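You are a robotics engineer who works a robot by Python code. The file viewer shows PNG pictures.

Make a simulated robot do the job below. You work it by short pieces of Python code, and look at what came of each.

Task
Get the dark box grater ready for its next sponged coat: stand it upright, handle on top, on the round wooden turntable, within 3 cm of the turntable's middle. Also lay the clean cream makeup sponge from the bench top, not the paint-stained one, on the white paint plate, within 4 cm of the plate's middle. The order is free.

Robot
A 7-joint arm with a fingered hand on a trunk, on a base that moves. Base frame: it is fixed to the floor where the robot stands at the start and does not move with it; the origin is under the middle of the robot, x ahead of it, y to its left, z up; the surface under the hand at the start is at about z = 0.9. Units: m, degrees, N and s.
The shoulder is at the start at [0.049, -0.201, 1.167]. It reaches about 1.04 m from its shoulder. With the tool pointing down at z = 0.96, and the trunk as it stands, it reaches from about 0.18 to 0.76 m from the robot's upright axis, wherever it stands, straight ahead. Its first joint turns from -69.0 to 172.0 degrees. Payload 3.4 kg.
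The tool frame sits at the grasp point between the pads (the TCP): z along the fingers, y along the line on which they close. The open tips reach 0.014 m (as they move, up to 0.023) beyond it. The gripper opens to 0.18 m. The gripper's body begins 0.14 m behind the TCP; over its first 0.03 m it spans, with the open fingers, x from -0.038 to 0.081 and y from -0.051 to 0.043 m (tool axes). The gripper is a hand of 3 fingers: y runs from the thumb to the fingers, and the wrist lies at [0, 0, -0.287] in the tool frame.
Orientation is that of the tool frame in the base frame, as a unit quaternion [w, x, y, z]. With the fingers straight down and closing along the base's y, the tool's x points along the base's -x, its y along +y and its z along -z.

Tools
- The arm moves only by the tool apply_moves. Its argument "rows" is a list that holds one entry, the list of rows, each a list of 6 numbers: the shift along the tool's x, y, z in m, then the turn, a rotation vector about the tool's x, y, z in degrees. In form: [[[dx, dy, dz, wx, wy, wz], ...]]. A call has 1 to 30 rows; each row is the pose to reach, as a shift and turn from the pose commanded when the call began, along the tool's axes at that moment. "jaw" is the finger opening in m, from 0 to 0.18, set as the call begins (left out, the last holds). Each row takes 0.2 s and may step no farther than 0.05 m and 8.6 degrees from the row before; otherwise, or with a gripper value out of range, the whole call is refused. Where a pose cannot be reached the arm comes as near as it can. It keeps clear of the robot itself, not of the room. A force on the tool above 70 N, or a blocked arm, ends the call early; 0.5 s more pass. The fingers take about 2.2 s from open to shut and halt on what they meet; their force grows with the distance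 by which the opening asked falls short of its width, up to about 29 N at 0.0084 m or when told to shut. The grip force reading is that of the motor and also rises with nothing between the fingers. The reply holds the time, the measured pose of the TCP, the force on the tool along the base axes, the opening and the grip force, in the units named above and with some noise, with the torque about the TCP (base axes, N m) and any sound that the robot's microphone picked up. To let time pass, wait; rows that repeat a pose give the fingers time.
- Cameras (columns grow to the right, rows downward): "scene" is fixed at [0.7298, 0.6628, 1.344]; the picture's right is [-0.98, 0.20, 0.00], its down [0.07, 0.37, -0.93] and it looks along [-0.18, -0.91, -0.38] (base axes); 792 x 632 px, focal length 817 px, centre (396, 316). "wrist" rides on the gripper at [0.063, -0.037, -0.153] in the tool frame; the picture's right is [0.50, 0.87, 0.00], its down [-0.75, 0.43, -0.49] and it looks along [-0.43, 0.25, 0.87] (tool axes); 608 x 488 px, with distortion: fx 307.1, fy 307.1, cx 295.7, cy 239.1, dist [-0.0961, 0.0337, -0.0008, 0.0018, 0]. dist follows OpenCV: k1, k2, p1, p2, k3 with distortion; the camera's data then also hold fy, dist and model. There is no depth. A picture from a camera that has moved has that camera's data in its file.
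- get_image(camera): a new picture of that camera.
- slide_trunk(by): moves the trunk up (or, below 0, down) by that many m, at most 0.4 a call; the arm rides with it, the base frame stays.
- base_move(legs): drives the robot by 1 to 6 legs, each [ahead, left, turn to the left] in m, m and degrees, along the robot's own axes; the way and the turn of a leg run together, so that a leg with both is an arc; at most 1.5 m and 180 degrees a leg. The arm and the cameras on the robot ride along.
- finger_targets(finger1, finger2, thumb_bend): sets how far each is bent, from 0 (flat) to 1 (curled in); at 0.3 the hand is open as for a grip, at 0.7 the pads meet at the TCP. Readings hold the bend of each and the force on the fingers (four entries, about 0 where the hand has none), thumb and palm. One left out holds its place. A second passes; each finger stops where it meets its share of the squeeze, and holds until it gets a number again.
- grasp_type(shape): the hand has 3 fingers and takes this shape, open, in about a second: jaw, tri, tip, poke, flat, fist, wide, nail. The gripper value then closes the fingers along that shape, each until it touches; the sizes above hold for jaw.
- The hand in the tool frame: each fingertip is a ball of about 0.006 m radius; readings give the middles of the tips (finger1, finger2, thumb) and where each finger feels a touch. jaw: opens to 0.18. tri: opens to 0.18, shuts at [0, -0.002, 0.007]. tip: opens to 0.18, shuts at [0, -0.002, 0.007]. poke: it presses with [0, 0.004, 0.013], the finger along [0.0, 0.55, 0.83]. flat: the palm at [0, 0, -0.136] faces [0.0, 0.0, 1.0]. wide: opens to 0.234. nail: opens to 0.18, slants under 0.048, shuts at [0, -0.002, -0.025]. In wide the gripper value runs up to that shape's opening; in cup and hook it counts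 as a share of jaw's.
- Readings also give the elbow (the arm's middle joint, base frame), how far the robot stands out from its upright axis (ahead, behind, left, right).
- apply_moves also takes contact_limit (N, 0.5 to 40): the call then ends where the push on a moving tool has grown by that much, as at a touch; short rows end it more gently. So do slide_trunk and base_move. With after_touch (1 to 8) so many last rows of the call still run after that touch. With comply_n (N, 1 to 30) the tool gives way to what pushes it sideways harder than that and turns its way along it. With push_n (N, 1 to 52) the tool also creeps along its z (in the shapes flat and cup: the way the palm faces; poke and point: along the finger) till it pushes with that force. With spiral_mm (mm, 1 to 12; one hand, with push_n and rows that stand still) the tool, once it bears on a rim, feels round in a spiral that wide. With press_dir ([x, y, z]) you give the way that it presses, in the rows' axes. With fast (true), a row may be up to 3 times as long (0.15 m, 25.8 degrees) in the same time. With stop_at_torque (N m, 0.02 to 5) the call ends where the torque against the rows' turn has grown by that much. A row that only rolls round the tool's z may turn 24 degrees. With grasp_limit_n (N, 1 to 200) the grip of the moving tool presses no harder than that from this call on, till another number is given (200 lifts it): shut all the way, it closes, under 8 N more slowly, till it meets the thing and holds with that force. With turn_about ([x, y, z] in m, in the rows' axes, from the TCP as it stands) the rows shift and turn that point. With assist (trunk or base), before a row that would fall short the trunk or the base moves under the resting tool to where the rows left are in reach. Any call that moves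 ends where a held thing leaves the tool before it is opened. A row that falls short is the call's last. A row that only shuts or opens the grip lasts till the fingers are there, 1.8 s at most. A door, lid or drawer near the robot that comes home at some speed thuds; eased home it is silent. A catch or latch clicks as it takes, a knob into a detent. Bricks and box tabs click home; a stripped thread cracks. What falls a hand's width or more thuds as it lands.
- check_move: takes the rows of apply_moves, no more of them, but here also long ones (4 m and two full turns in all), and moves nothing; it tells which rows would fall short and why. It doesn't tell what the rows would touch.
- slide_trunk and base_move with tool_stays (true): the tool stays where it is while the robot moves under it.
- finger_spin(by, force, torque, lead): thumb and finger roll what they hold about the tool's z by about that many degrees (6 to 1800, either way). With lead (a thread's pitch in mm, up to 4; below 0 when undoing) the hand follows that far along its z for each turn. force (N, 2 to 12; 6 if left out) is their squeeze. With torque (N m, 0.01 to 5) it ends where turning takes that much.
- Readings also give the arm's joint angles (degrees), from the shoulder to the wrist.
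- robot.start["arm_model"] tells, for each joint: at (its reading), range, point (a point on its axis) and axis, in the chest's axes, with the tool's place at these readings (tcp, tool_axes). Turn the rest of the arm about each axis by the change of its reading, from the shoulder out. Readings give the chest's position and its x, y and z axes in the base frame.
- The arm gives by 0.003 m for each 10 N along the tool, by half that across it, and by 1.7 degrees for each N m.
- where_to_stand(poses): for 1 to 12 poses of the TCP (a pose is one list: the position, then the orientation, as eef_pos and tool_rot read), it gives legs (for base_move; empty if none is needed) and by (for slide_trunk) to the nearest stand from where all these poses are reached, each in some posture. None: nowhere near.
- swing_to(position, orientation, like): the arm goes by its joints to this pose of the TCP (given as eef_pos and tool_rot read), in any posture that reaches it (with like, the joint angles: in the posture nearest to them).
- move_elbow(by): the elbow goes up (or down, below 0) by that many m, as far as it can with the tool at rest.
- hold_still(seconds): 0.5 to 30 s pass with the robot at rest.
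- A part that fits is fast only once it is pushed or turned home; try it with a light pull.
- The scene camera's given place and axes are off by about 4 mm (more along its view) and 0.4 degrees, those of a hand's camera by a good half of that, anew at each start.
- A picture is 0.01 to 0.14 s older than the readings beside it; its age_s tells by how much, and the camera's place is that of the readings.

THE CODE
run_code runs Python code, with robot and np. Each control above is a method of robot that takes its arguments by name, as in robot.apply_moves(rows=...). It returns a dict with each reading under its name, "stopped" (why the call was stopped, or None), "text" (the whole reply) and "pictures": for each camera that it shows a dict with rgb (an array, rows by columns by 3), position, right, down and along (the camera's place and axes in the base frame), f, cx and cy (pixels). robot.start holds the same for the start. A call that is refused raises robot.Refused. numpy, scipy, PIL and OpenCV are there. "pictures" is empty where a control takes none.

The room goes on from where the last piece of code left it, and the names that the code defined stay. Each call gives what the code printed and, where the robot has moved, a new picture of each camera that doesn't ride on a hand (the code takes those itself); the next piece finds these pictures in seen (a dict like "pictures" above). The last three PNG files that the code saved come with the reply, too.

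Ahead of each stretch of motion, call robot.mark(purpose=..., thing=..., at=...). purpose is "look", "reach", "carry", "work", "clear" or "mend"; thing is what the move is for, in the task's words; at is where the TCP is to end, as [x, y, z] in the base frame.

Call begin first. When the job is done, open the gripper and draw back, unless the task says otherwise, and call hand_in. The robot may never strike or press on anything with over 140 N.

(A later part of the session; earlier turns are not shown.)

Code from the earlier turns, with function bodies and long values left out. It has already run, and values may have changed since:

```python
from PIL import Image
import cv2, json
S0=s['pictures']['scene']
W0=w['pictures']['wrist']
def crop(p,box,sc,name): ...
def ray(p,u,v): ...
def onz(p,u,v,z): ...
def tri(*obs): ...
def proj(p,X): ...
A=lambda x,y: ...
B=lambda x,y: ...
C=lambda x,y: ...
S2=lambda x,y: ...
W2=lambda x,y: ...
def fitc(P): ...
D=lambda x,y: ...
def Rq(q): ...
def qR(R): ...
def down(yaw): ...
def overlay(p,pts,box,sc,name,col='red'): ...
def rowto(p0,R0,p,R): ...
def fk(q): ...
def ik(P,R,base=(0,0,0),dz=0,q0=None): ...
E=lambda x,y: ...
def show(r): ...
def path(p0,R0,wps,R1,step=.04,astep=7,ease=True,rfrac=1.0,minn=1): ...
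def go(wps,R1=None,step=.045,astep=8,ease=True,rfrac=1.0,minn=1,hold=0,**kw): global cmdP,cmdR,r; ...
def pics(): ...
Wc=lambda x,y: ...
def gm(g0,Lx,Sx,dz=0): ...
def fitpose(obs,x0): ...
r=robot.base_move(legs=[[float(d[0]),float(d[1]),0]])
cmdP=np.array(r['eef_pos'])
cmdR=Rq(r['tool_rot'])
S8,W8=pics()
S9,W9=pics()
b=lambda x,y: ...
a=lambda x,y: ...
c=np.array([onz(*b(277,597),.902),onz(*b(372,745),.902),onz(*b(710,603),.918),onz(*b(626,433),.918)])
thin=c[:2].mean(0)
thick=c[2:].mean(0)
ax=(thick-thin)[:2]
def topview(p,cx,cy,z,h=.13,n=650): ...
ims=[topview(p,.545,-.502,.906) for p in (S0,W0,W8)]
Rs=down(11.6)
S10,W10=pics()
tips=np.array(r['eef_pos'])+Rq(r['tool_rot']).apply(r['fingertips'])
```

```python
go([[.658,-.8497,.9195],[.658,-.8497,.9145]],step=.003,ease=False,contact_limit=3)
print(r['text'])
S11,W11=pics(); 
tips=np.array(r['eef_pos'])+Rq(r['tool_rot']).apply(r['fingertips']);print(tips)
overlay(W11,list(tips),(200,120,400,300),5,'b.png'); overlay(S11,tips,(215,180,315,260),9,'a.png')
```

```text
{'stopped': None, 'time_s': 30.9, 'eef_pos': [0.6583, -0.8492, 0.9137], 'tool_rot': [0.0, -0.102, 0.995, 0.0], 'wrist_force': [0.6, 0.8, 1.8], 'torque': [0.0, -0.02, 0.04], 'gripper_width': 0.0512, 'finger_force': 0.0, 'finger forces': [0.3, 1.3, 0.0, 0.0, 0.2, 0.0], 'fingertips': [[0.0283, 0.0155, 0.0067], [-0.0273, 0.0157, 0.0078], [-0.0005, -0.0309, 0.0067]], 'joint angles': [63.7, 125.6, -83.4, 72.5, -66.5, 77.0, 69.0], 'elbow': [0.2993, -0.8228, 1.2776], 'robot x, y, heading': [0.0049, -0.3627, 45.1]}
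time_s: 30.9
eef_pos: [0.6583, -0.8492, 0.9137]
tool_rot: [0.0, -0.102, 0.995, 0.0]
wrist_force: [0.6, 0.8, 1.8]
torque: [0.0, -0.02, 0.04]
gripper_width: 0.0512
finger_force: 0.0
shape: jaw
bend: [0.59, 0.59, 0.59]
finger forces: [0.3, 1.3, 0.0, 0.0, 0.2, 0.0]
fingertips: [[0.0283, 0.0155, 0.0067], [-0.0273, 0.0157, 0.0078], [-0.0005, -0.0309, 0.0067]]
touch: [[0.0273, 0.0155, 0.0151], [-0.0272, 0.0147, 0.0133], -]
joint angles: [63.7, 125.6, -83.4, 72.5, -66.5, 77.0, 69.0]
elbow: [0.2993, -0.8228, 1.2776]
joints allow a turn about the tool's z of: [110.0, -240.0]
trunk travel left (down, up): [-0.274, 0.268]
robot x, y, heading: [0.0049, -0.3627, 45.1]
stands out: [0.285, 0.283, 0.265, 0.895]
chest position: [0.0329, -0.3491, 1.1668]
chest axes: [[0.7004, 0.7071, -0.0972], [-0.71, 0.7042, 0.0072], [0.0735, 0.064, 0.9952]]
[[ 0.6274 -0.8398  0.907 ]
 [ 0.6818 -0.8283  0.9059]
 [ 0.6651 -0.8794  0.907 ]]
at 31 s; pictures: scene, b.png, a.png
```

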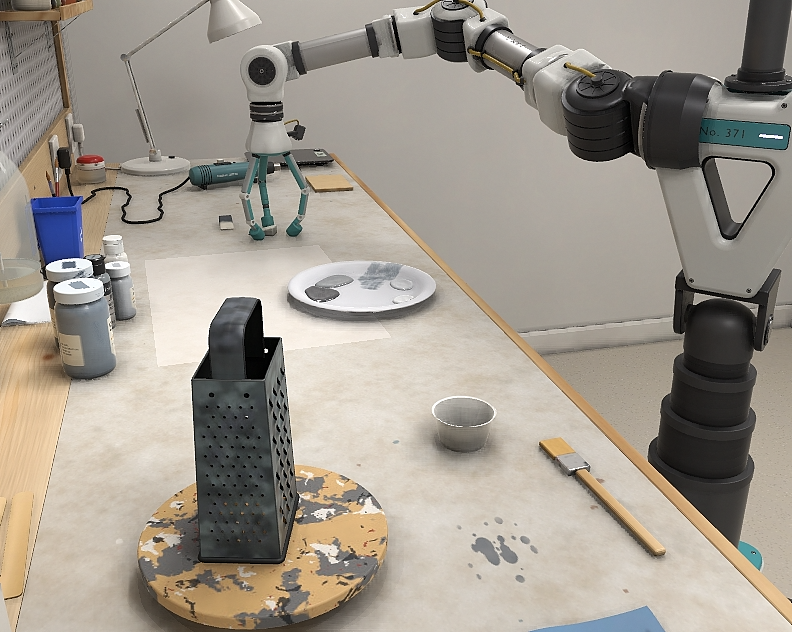

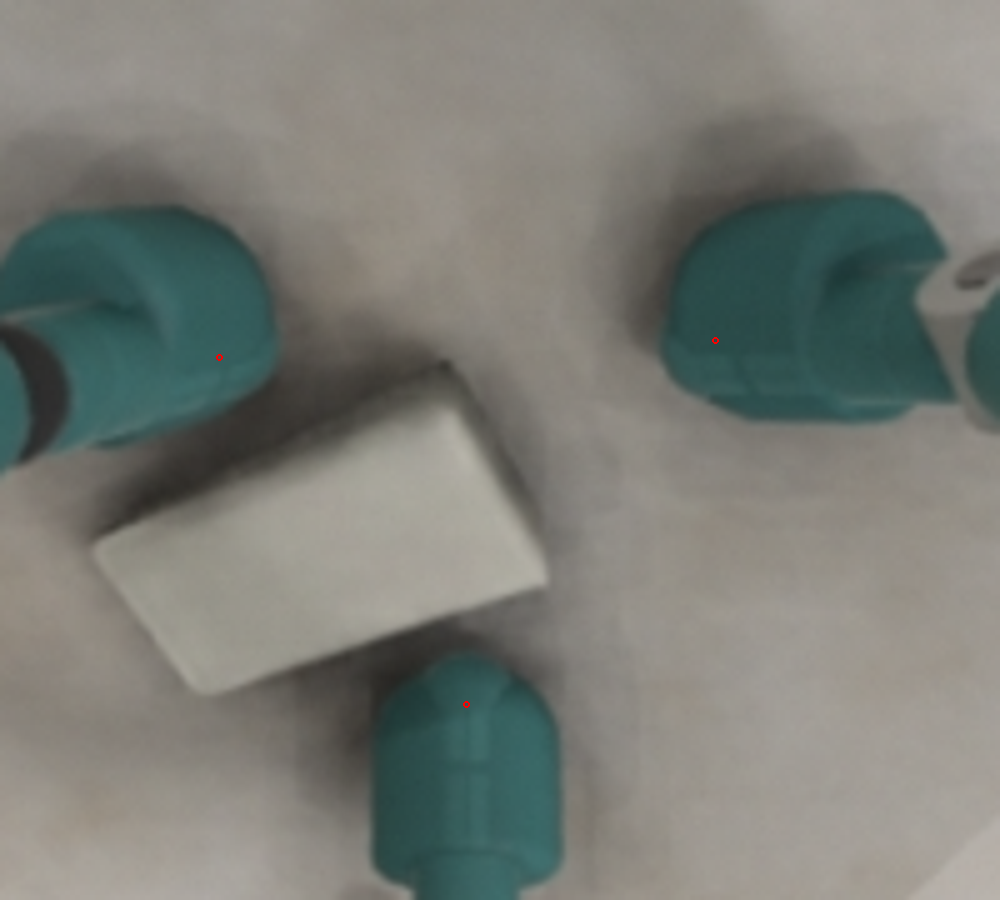

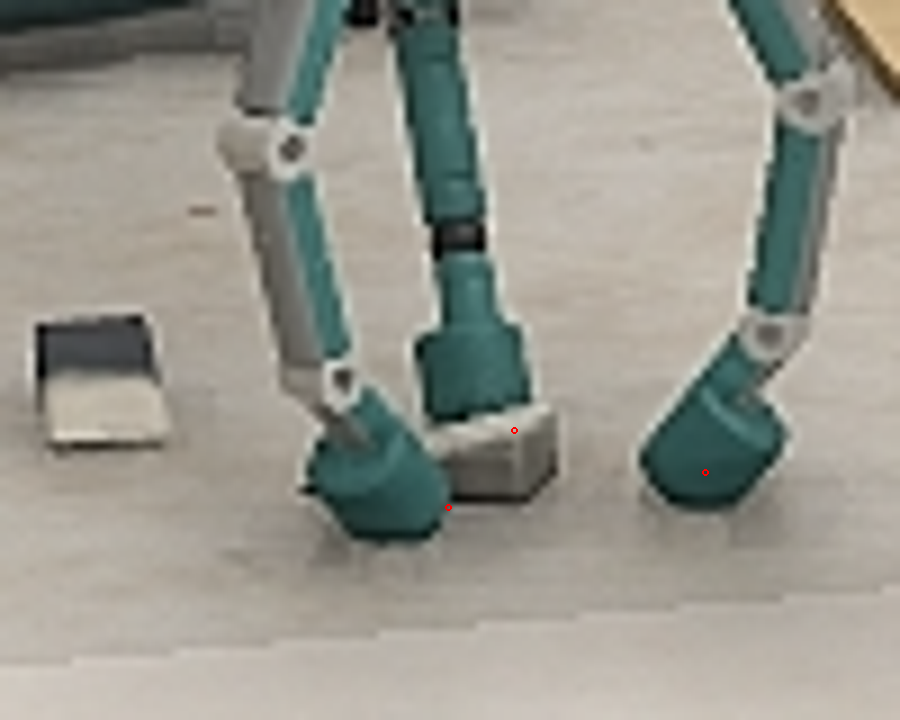

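```python
go([[.660,-.8504,.916]],ease=False,hold=5,jaw=0.0,grasp_limit_n=5)
print(r['text'])
S12,W12=pics(); 
tips=np.array(r['eef_pos'])+Rq(r['tool_rot']).apply(r['fingertips']);print(tips)
overlay(W12,list(tips),(200,120,400,300),5,'b.png'); overlay(S12,[],(215,180,315,260),9,'a.png')
```

```text
{'stopped': None, 'time_s': 32.7, 'eef_pos': [0.6599, -0.8495, 0.9162], 'tool_rot': [0.001, -0.102, 0.995, 0.0], 'wrist_force': [0.1, 0.5, 4.1], 'torque': [0.03, -0.1, 0.02], 'gripper_width': 0.0024, 'finger_force': 0.0, 'finger forces': [0.0, 2.6, 0.1, 0.0, 0.3, 0.1], 'fingertips': [[0.0086, 0.0053, 0.0078], [-0.0135, 0.0081, 0.0089], [-0.0001, -0.0074, 0.0083]], 'joint angles': [63.6, 125.3, -83.1, 71.8, -66.4, 77.3, 68.7], 'elbow': [0.3033, -0.8222, 1.2747], 'robot x, y, heading': [0.005, -0.3627, 45.1]}
time_s: 32.7
eef_pos: [0.6599, -0.8495, 0.9162]
tool_rot: [0.001, -0.102, 0.995, 0.0]
wrist_force: [0.1, 0.5, 4.1]
mean force: [0.29, -0.01, 1.09]
torque: [0.03, -0.1, 0.02]
gripper_width: 0.0024
finger_force: 0.0
shape: jaw
bend: [0.68, 0.66, 0.7]
finger forces: [0.0, 2.6, 0.1, 0.0, 0.3, 0.1]
fingertips: [[0.0086, 0.0053, 0.0078], [-0.0135, 0.0081, 0.0089], [-0.0001, -0.0074, 0.0083]]
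touch: [-, [-0.0127, 0.0071, 0.0164], [-0.0001, -0.0083, 0.0165]]
joint angles: [63.6, 125.3, -83.1, 71.8, -66.4, 77.3, 68.7]
elbow: [0.3033, -0.8222, 1.2747]
joints allow a turn about the tool's z of: [110.0, -240.0]
trunk travel left (down, up): [-0.274, 0.268]
robot x, y, heading: [0.005, -0.3627, 45.1]
stands out: [0.285, 0.283, 0.265, 0.897]
chest position: [0.0327, -0.3487, 1.1668]
chest axes: [[0.7004, 0.7071, -0.0973], [-0.71, 0.7042, 0.0068], [0.0733, 0.0643, 0.9952]]
[[ 0.6504 -0.8461  0.9084]
 [ 0.6715 -0.8388  0.9073]
 [ 0.6615 -0.8567  0.9079]]
at 33 s; pictures: scene, b.png, a.png
```

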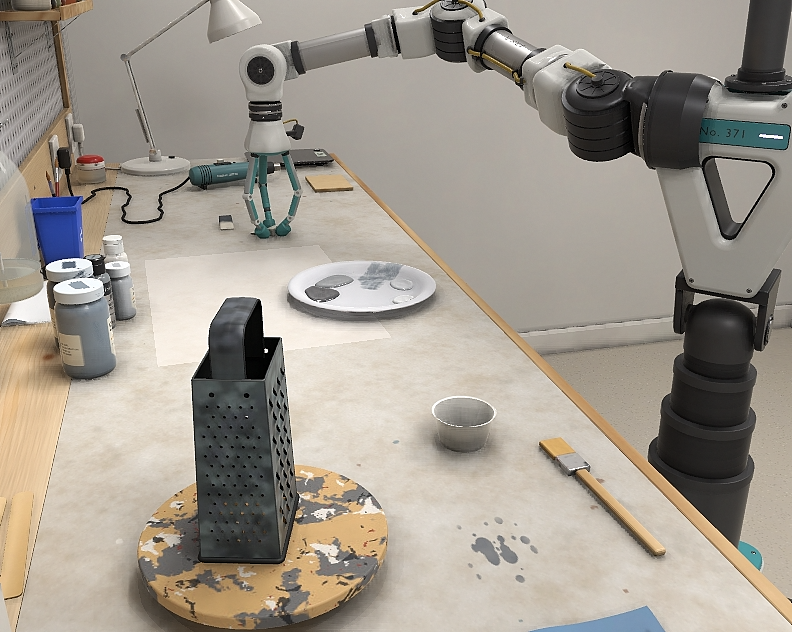

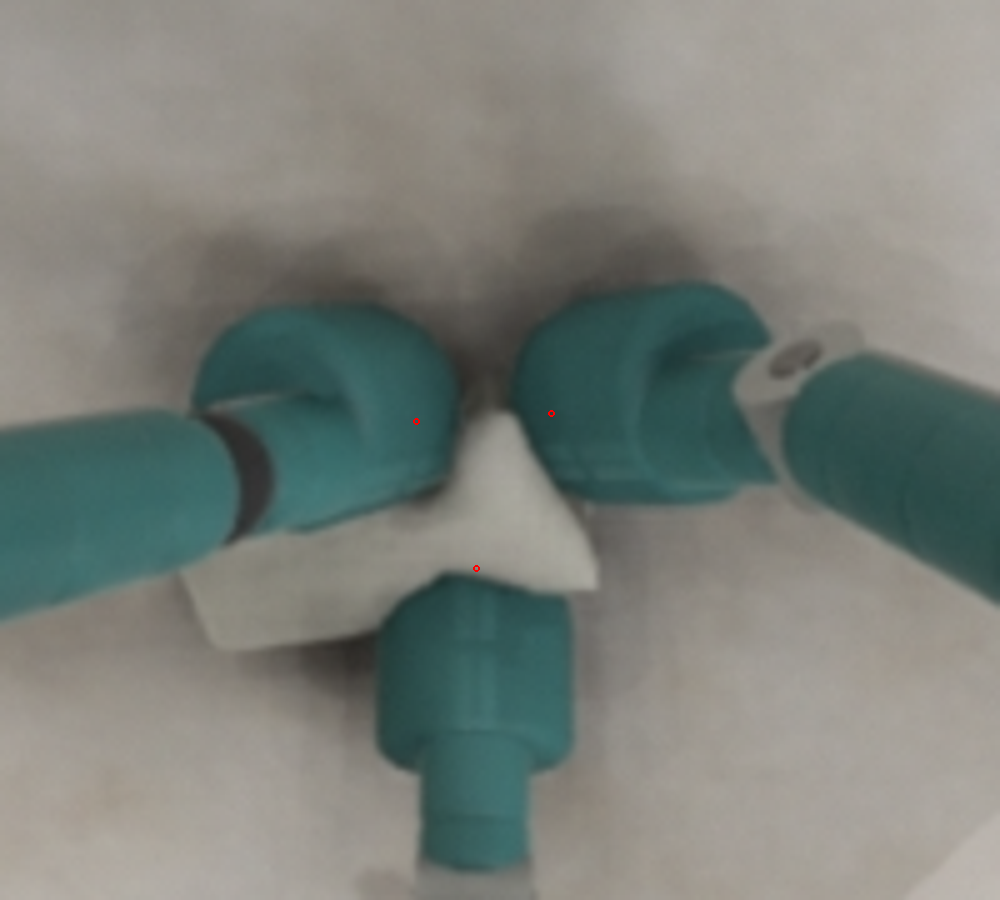

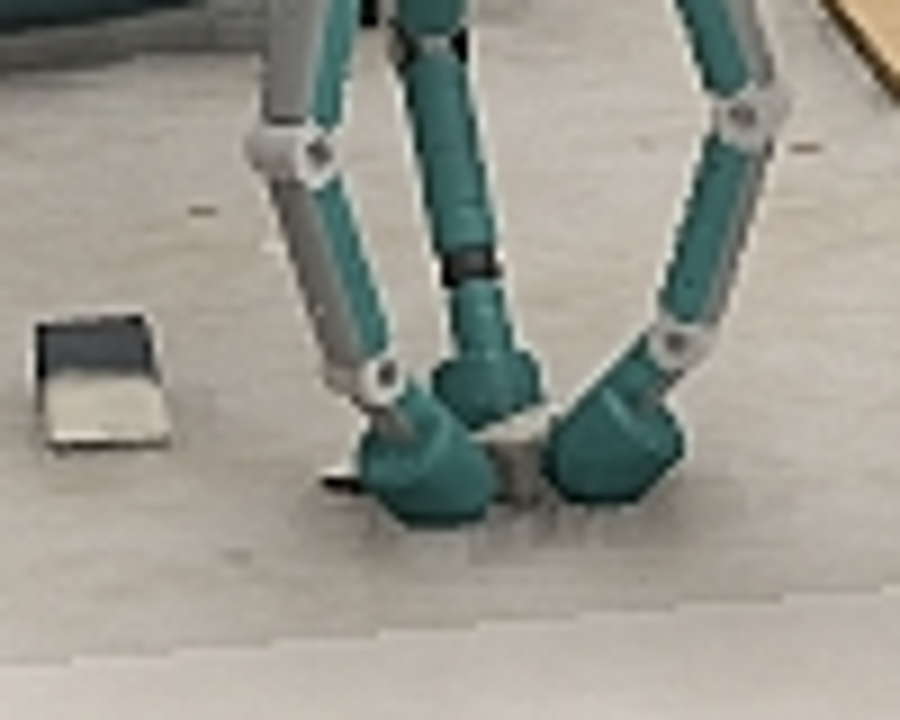

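```python
robot.mark(purpose='carry',thing='clean cream makeup sponge',at=[0.54,-0.49,0.925])
go([[.660,-.8504,.965]],step=.012,jaw=0.009)
print(r['text'])
S13,W13=pics(); 
tips=np.array(r['eef_pos'])+Rq(r['tool_rot']).apply(r['fingertips']);print(tips)
overlay(W13,list(tips),(200,120,400,300),5,'b.png'); overlay(S13,[],(215,170,315,250),9,'a.png')
```

```text
{'stopped': None, 'time_s': 34.5, 'eef_pos': [0.6601, -0.8481, 0.962], 'tool_rot': [0.0, -0.102, 0.995, 0.0], 'wrist_force': [-0.2, 0.2, -0.4], 'torque': [0.01, 0.01, 0.0], 'gripper_width': 0.0124, 'finger_force': 5.0, 'finger forces': [0.0, 0.0, 0.0, 0.0, 0.0, 0.1], 'fingertips': [[0.0084, 0.0036, 0.0056], [-0.0091, 0.0059, 0.0073], [0.0, -0.0106, 0.0056]], 'joint angles': [61.2, 126.8, -76.8, 70.7, -66.4, 82.7, 68.4], 'elbow': [0.2947, -0.8211, 1.2881], 'robot x, y, heading': [0.0049, -0.3627, 45.1]}
time_s: 34.5
eef_pos: [0.6601, -0.8481, 0.962]
tool_rot: [0.0, -0.102, 0.995, 0.0]
wrist_force: [-0.2, 0.2, -0.4]
torque: [0.01, 0.01, 0.0]
gripper_width: 0.0124
finger_force: 5.0
shape: jaw
bend: [0.69, 0.68, 0.67]
finger forces: [0.0, 0.0, 0.0, 0.0, 0.0, 0.1]
fingertips: [[0.0084, 0.0036, 0.0056], [-0.0091, 0.0059, 0.0073], [0.0, -0.0106, 0.0056]]
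joint angles: [61.2, 126.8, -76.8, 70.7, -66.4, 82.7, 68.4]
elbow: [0.2947, -0.8211, 1.2881]
joints allow a turn about the tool's z of: [110.0, -240.0]
trunk travel left (down, up): [-0.274, 0.268]
robot x, y, heading: [0.0049, -0.3627, 45.1]
stands out: [0.285, 0.283, 0.265, 0.894]
chest position: [0.0323, -0.3489, 1.1674]
chest axes: [[0.7004, 0.7072, -0.0965], [-0.71, 0.7042, 0.0071], [0.073, 0.0636, 0.9953]]
[[ 0.6511 -0.8463  0.9564]
 [ 0.6678 -0.8405  0.9547]
 [ 0.6623 -0.8585  0.9564]]
at 34 s; pictures: scene, b.png, a.png
```

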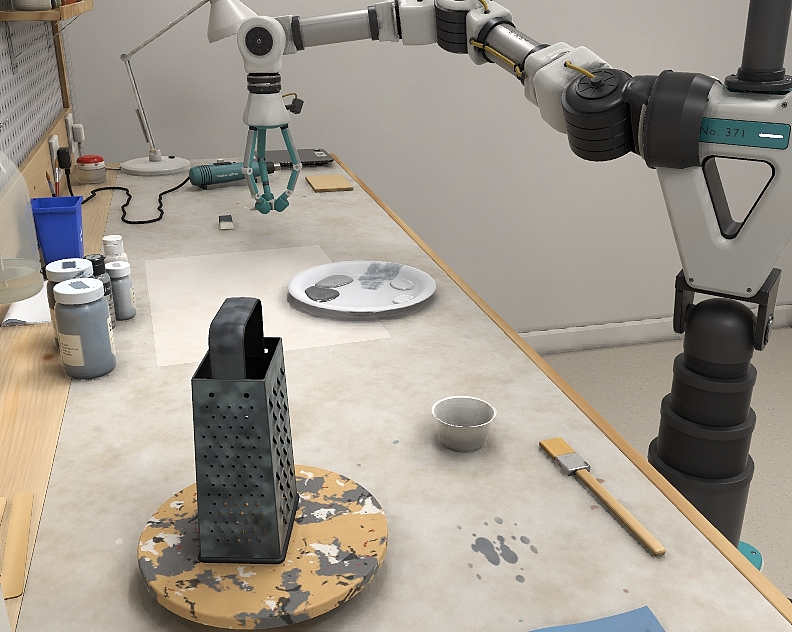

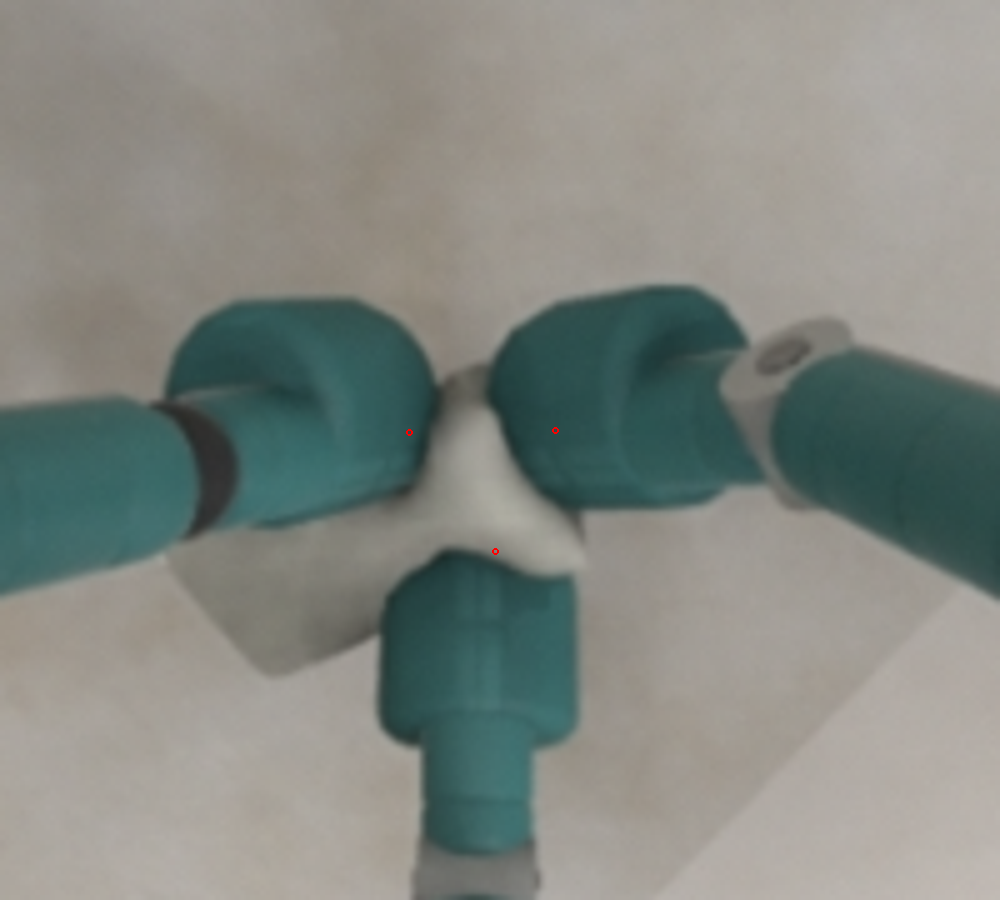

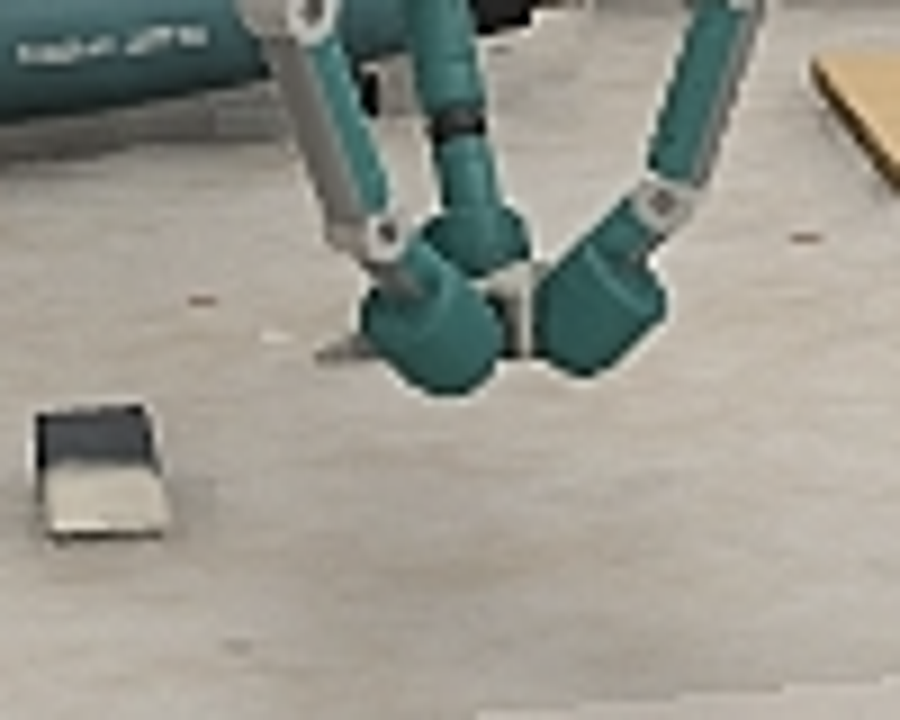

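```python
Rp=down(45)
robot.mark(purpose='carry',thing='clean cream makeup sponge',at=[0.528,-0.492,0.921])
print(robot.check_move(rows=[[rowto(cmdP,cmdR,P,Rp) for P in ([.57,-.62,.98],[.528,-.492,.95],[.528,-.492,.92],[.528,-.492,1.06])]])['text'])
go([[.575,-.63,.978],[.528,-.492,.953]],Rp,step=.04)
S14,W14=pics(); crop(W14,(0,0,608,488),2,'w.png'); crop(S14,(270,200,450,330),5,'a.png')
im=topview(W14,.545,-.502,.906); cv2.circle(im,(325,325),100,(255,0,0),1);cv2.circle(im,(325,325),3,(255,0,0),1); Image.fromarray(im).save('b.png')
```

```text
every row is in reach
fingertips at the last pose, as now bent (base frame): [[0.519, -0.494, 1.053], [0.53, -0.481, 1.052], [0.535, -0.499, 1.053]]
{'stopped': None, 'time_s': 37.6, 'eef_pos': [0.5282, -0.4908, 0.9509], 'tool_rot': [0.001, -0.384, 0.923, 0.002], 'wrist_force': [-0.7, -0.3, 0.5], 'torque': [-0.04, -0.03, 0.03], 'gripper_width': 0.0124, 'finger_force': 5.1, 'finger forces': [0.0, 0.0, 0.1, 0.0, 0.1, 0.0], 'fingertips': [[0.0084, 0.0036, 0.0056], [-0.0091, 0.0059, 0.0073], [0.0, -0.0106, 0.0056]], 'joint angles': [53.2, 120.3, -51.1, 124.3, -73.2, 79.3, 99.6], 'elbow': [0.3479, -0.7951, 1.2983], 'robot x, y, heading': [0.005, -0.3626, 45.1]}
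at 38 s; pictures: scene, w.png, a.png, b.png
```

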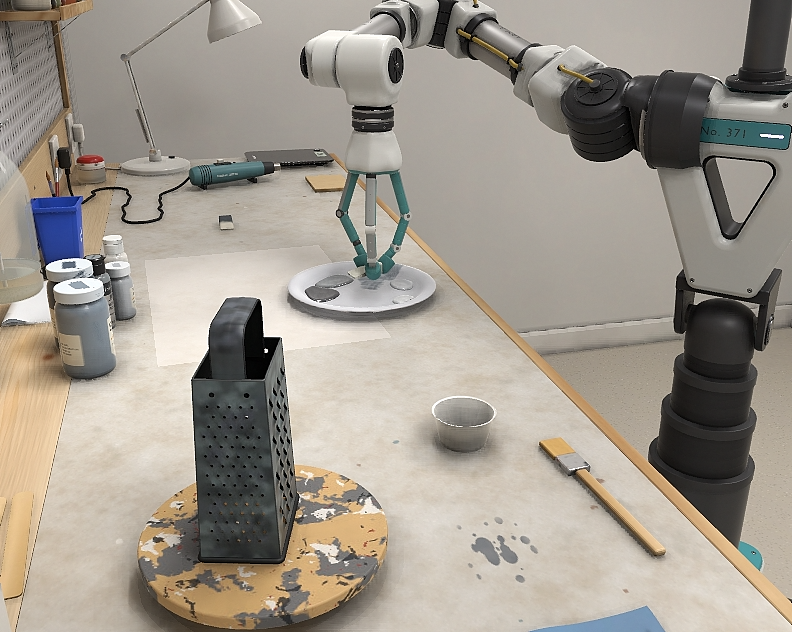

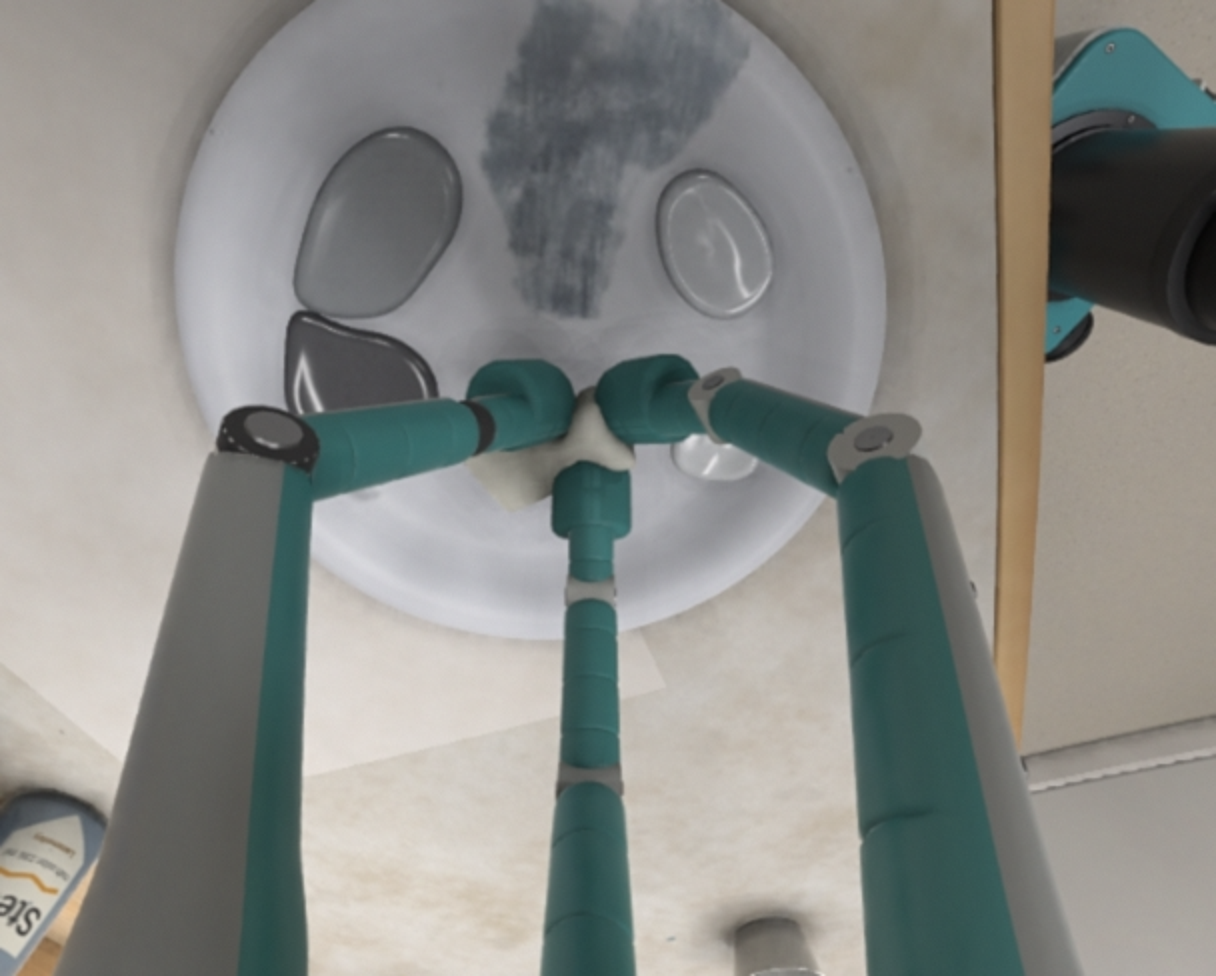

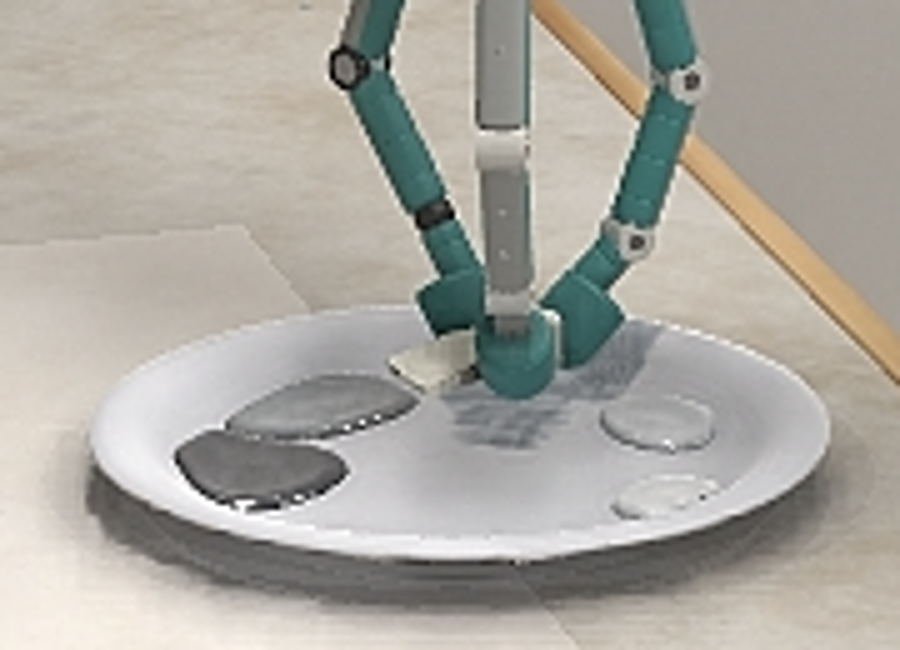

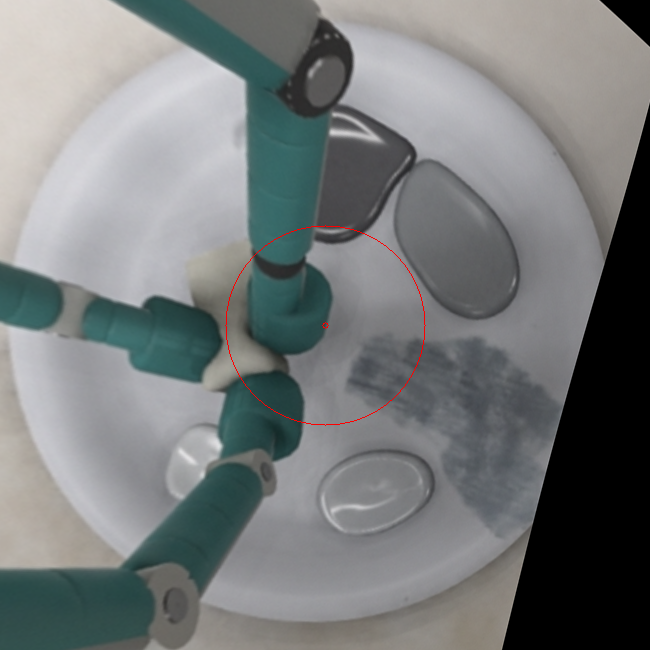

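```python
print('plate',fitc(np.array([onz(W14,x/2-.5,y/2-.5,.918) for x,y in [(175,270),(190,175),(240,72),(300,10),(735,10),(815,95),(870,200),(886,310),(870,415),(790,548),(700,606),(540,639),(420,620),(330,570),(200,400)]])))
print('floor',tri((W14,587/2-.5,317/2-.5),(W0,48,127)),tri((W14,150,155.5),(S14,270+222/5-.5,200+428/5-.5)))
go([[.529,-.4925,.9215]],step=.008,ease=False,contact_limit=2.5)
print(r['text'])
S15,W15=pics(); crop(W15,(170,100,430,320),4,'w.png'); crop(S15,(300,230,440,330),6,'a.png')
```

```text
plate (array([ 0.5438, -0.4993,  0.1134]), np.float64(0.00185345247716176))
floor (array([ 0.5248, -0.511 ,  0.9124]), [0.0037, 0.0037]) (array([ 0.6165, -0.5387,  0.9051]), [0.0034, 0.0034])
{'stopped': None, 'time_s': 39.7, 'eef_pos': [0.5285, -0.4901, 0.9208], 'tool_rot': [0.001, -0.384, 0.923, 0.003], 'wrist_force': [-0.7, -0.2, 0.1], 'torque': [-0.01, 0.02, 0.0], 'gripper_width': 0.0124, 'finger_force': 5.2, 'finger forces': [0.0, 0.0, 0.0, 0.0, 0.0, 0.0], 'fingertips': [[0.0084, 0.0036, 0.0056], [-0.0091, 0.0059, 0.0073], [0.0, -0.0106, 0.0056]], 'joint angles': [52.0, 119.2, -54.9, 124.8, -76.2, 75.2, 100.2], 'elbow': [0.3566, -0.7923, 1.2928], 'robot x, y, heading': [0.0049, -0.3627, 45.1]}
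time_s: 39.7
eef_pos: [0.5285, -0.4901, 0.9208]
tool_rot: [0.001, -0.384, 0.923, 0.003]
wrist_force: [-0.7, -0.2, 0.1]
torque: [-0.01, 0.02, 0.0]
gripper_width: 0.0124
finger_force: 5.2
shape: jaw
bend: [0.69, 0.68, 0.67]
finger forces: [0.0, 0.0, 0.0, 0.0, 0.0, 0.0]
fingertips: [[0.0084, 0.0036, 0.0056], [-0.0091, 0.0059, 0.0073], [0.0, -0.0106, 0.0056]]
joint angles: [52.0, 119.2, -54.9, 124.8, -76.2, 75.2, 100.2]
elbow: [0.3566, -0.7923, 1.2928]
joints allow a turn about the tool's z of: [100.0, -270.0]
trunk travel left (down, up): [-0.274, 0.268]
robot x, y, heading: [0.0049, -0.3627, 45.1]
stands out: [0.337, 0.282, 0.266, 0.629]
chest position: [0.032, -0.3473, 1.1689]
chest axes: [[0.7005, 0.707, -0.0974], [-0.71, 0.7042, 0.006], [0.0728, 0.0649, 0.9952]]
at 40 s; pictures: scene, w.png, a.png
```

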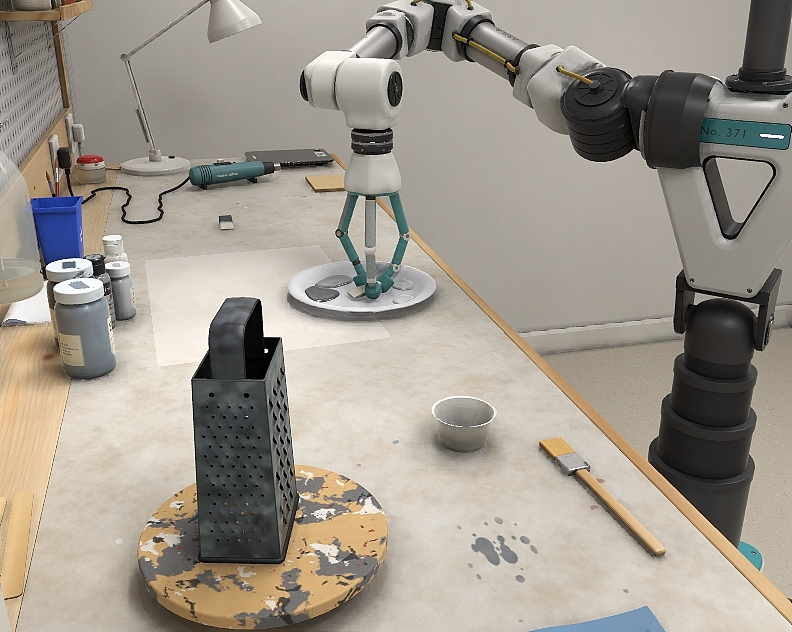

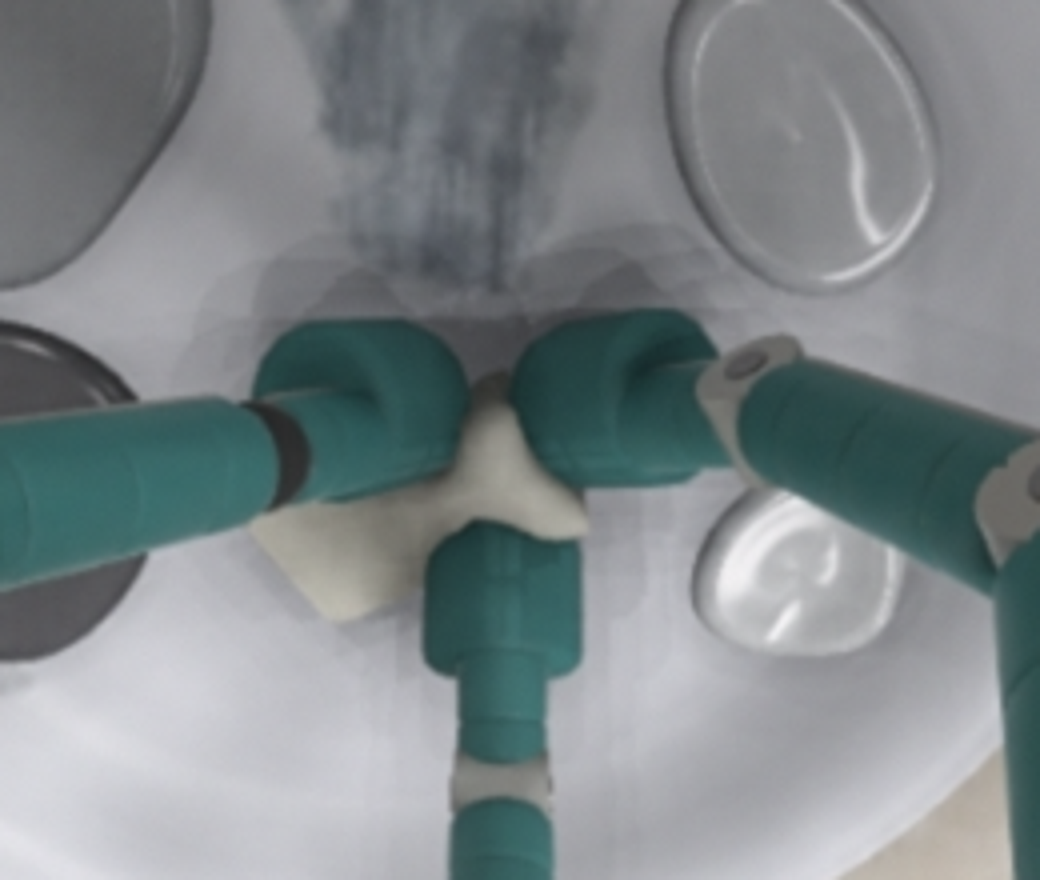

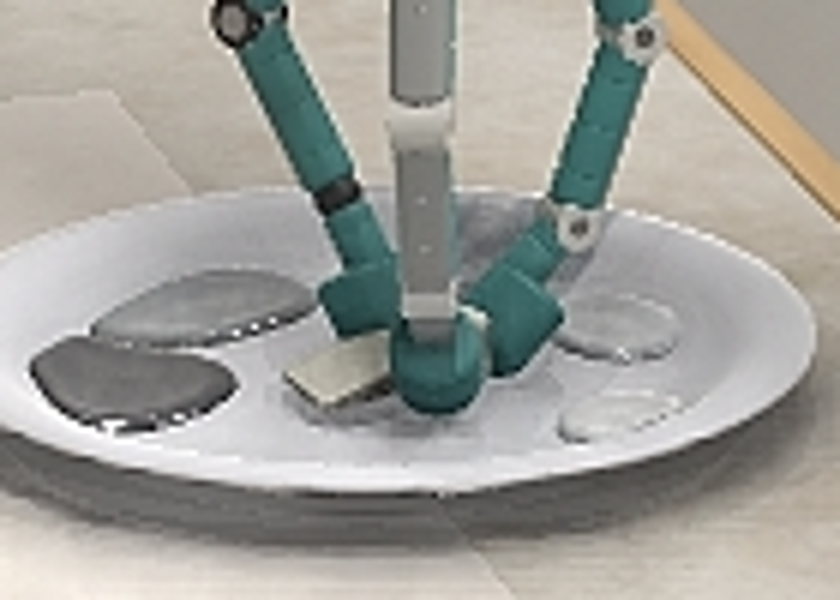

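```python
robot.mark(purpose='clear',thing='clean cream makeup sponge',at=[0.529,-0.4925,0.965])
rows=[rowto(cmdP,cmdR,[.529,-.4925,z],Rp) for z in (.920,.920,.920,.9205,.924,.934,.950,.965)]
r=robot.apply_moves(rows=[rows],jaw=0.046); show(r); cmdP=np.array([.529,-.4925,.965])
S16,W16=pics(); crop(W16,(70,0,470,330),3,'w.png'); crop(S16,(270,200,450,330),5,'a.png')
```

```text
{'stopped': None, 'time_s': 41.7, 'eef_pos': [0.5292, -0.4919, 0.9636], 'tool_rot': [0.001, -0.384, 0.923, 0.003], 'wrist_force': [0.4, -0.1, -0.5], 'torque': [-0.05, 0.02, -0.02], 'gripper_width': 0.0471, 'finger_force': 0.1, 'finger forces': [0.0, 0.1, 0.0, 0.1, 0.1, 0.0], 'fingertips': [[0.0261, 0.0149, 0.0071], [-0.026, 0.0145, 0.0067], [0.0001, -0.0297, 0.0077]], 'joint angles': [53.5, 120.3, -49.6, 123.5, -72.3, 81.1, 99.1], 'elbow': [0.3429, -0.7968, 1.2976], 'robot x, y, heading': [0.0049, -0.3627, 45.1]}
at 42 s; pictures: scene, w.png, a.png
```

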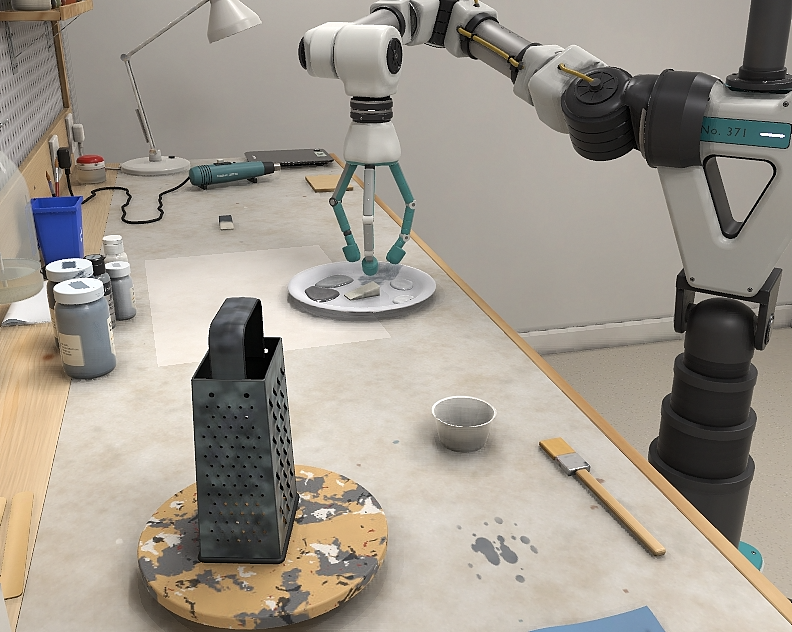

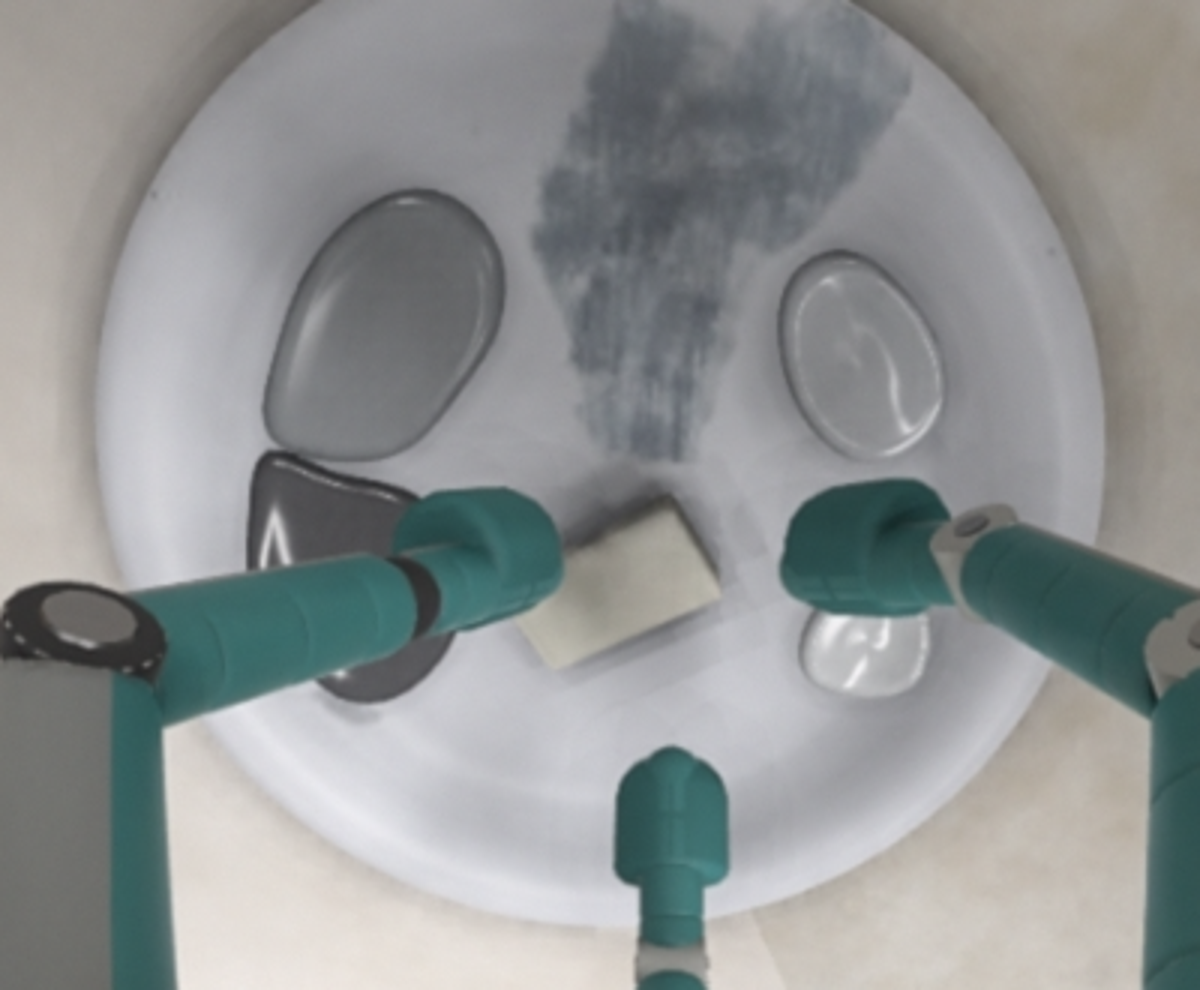

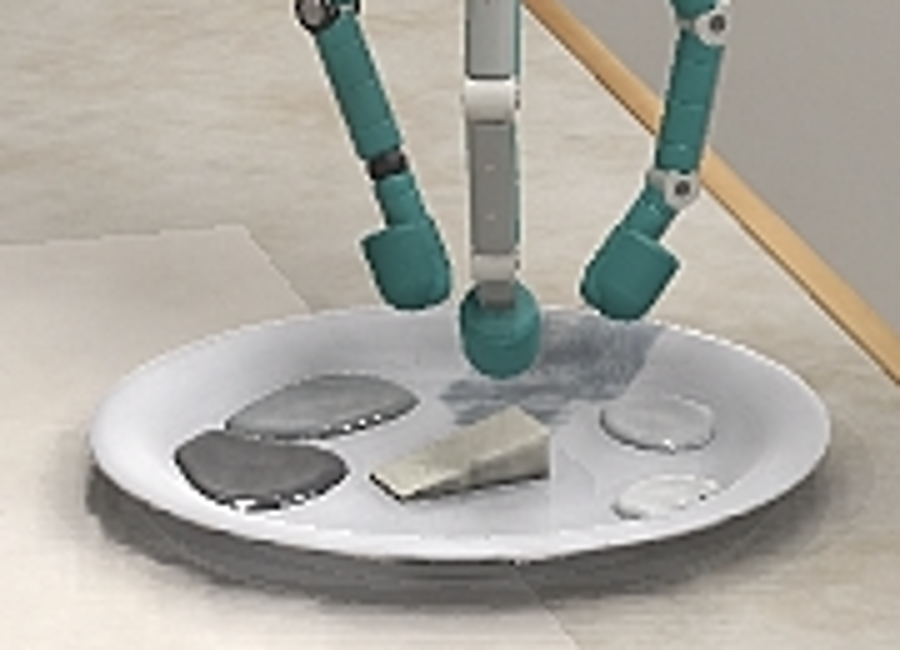

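```python
robot.mark(purpose='clear',thing='clean cream makeup sponge',at=[0.52,-0.50,1.10])
go([[.52,-.50,1.10]],step=.045,jaw=0.12)
S17,W17=pics(); crop(W17,(0,0,608,488),2,'w.png')
b=lambda x,y:(W16,70+x/3-.5,y/3-.5)
sc=(onz(*b(556,671),.905)+onz(*b(668,503),.921))/2
pc=fitc(np.array([onz(*b(*q),.918) for q in [(96,400),(130,215),(220,75),(310,5),(870,10),(990,120),(1075,270),(1104,430),(1045,665),(900,840),(750,908),(590,926),(420,897),(280,815)]]))
print(sc,pc,np.linalg.norm(sc[:2]-pc[0][:2]))
d=np.abs(cv2.GaussianBlur(S17['rgb'],(5,5),0).astype(int)-cv2.GaussianBlur(S0['rgb'],(5,5),0).astype(int)).max(2)
Image.fromarray(np.clip(d*4,0,255).astype('uint8')).save('d.png')
```

```text
{'stopped': None, 'time_s': 43.1, 'eef_pos': [0.5199, -0.4982, 1.0998], 'tool_rot': [0.001, -0.384, 0.923, 0.003], 'wrist_force': [0.4, -0.4, 0.0], 'torque': [0.0, 0.01, 0.01], 'gripper_width': 0.1211, 'finger_force': 0.2, 'finger forces': [0.0, 0.0, 0.0, 0.0, 0.1, 0.1], 'fingertips': [[0.0573, 0.0332, 0.0067], [-0.0575, 0.0334, 0.009], [-0.0001, -0.0666, 0.0082]], 'joint angles': [52.3, 123.8, -30.3, 115.9, -60.3, 97.9, 96.4], 'elbow': [0.3277, -0.7949, 1.323], 'robot x, y, heading': [0.0049, -0.3627, 45.1]}
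[ 0.5486 -0.4867  0.913 ] (array([ 0.5476, -0.5   ,  0.1141]), np.float64(0.001874498321252041)) 0.01328575913889855
at 43 s; pictures: scene, w.png, d.png
```

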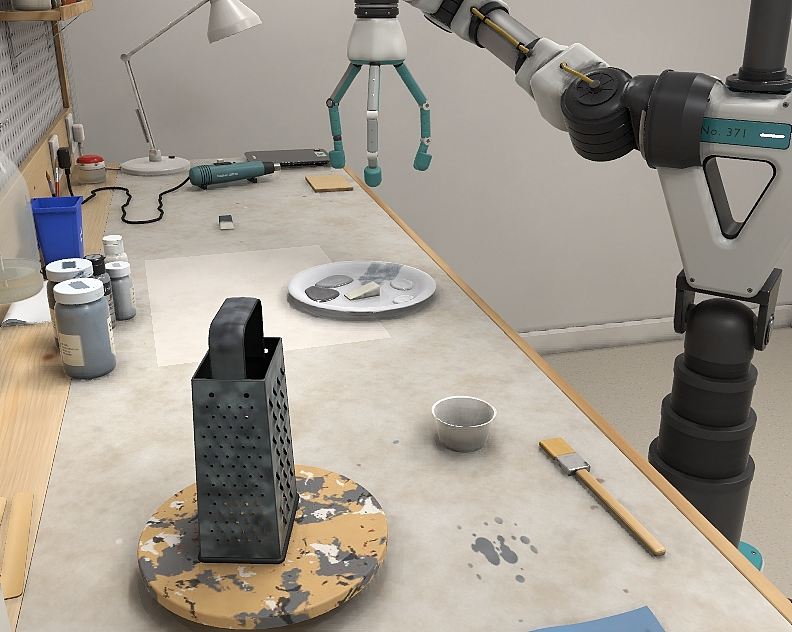

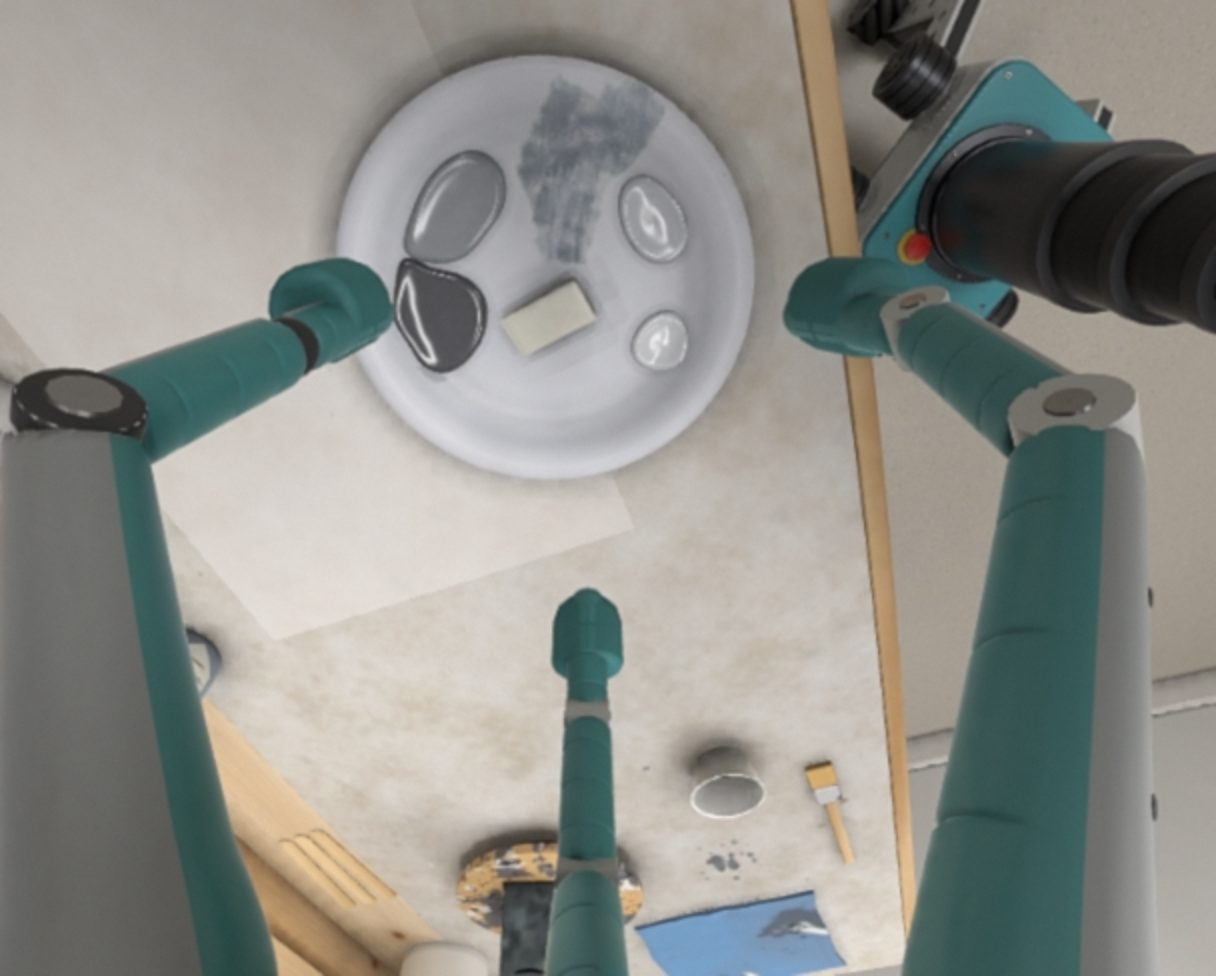

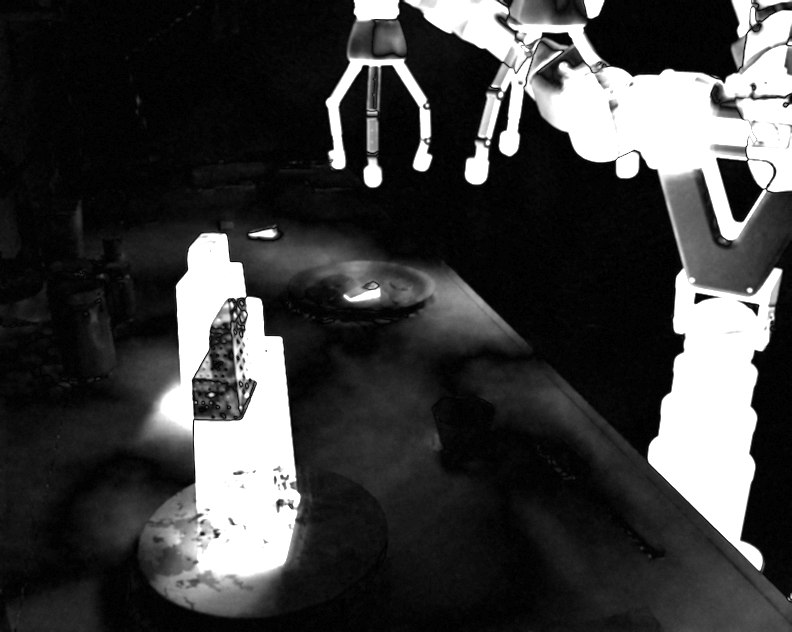

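Request:
hand_in()

```text
Handed in.
```

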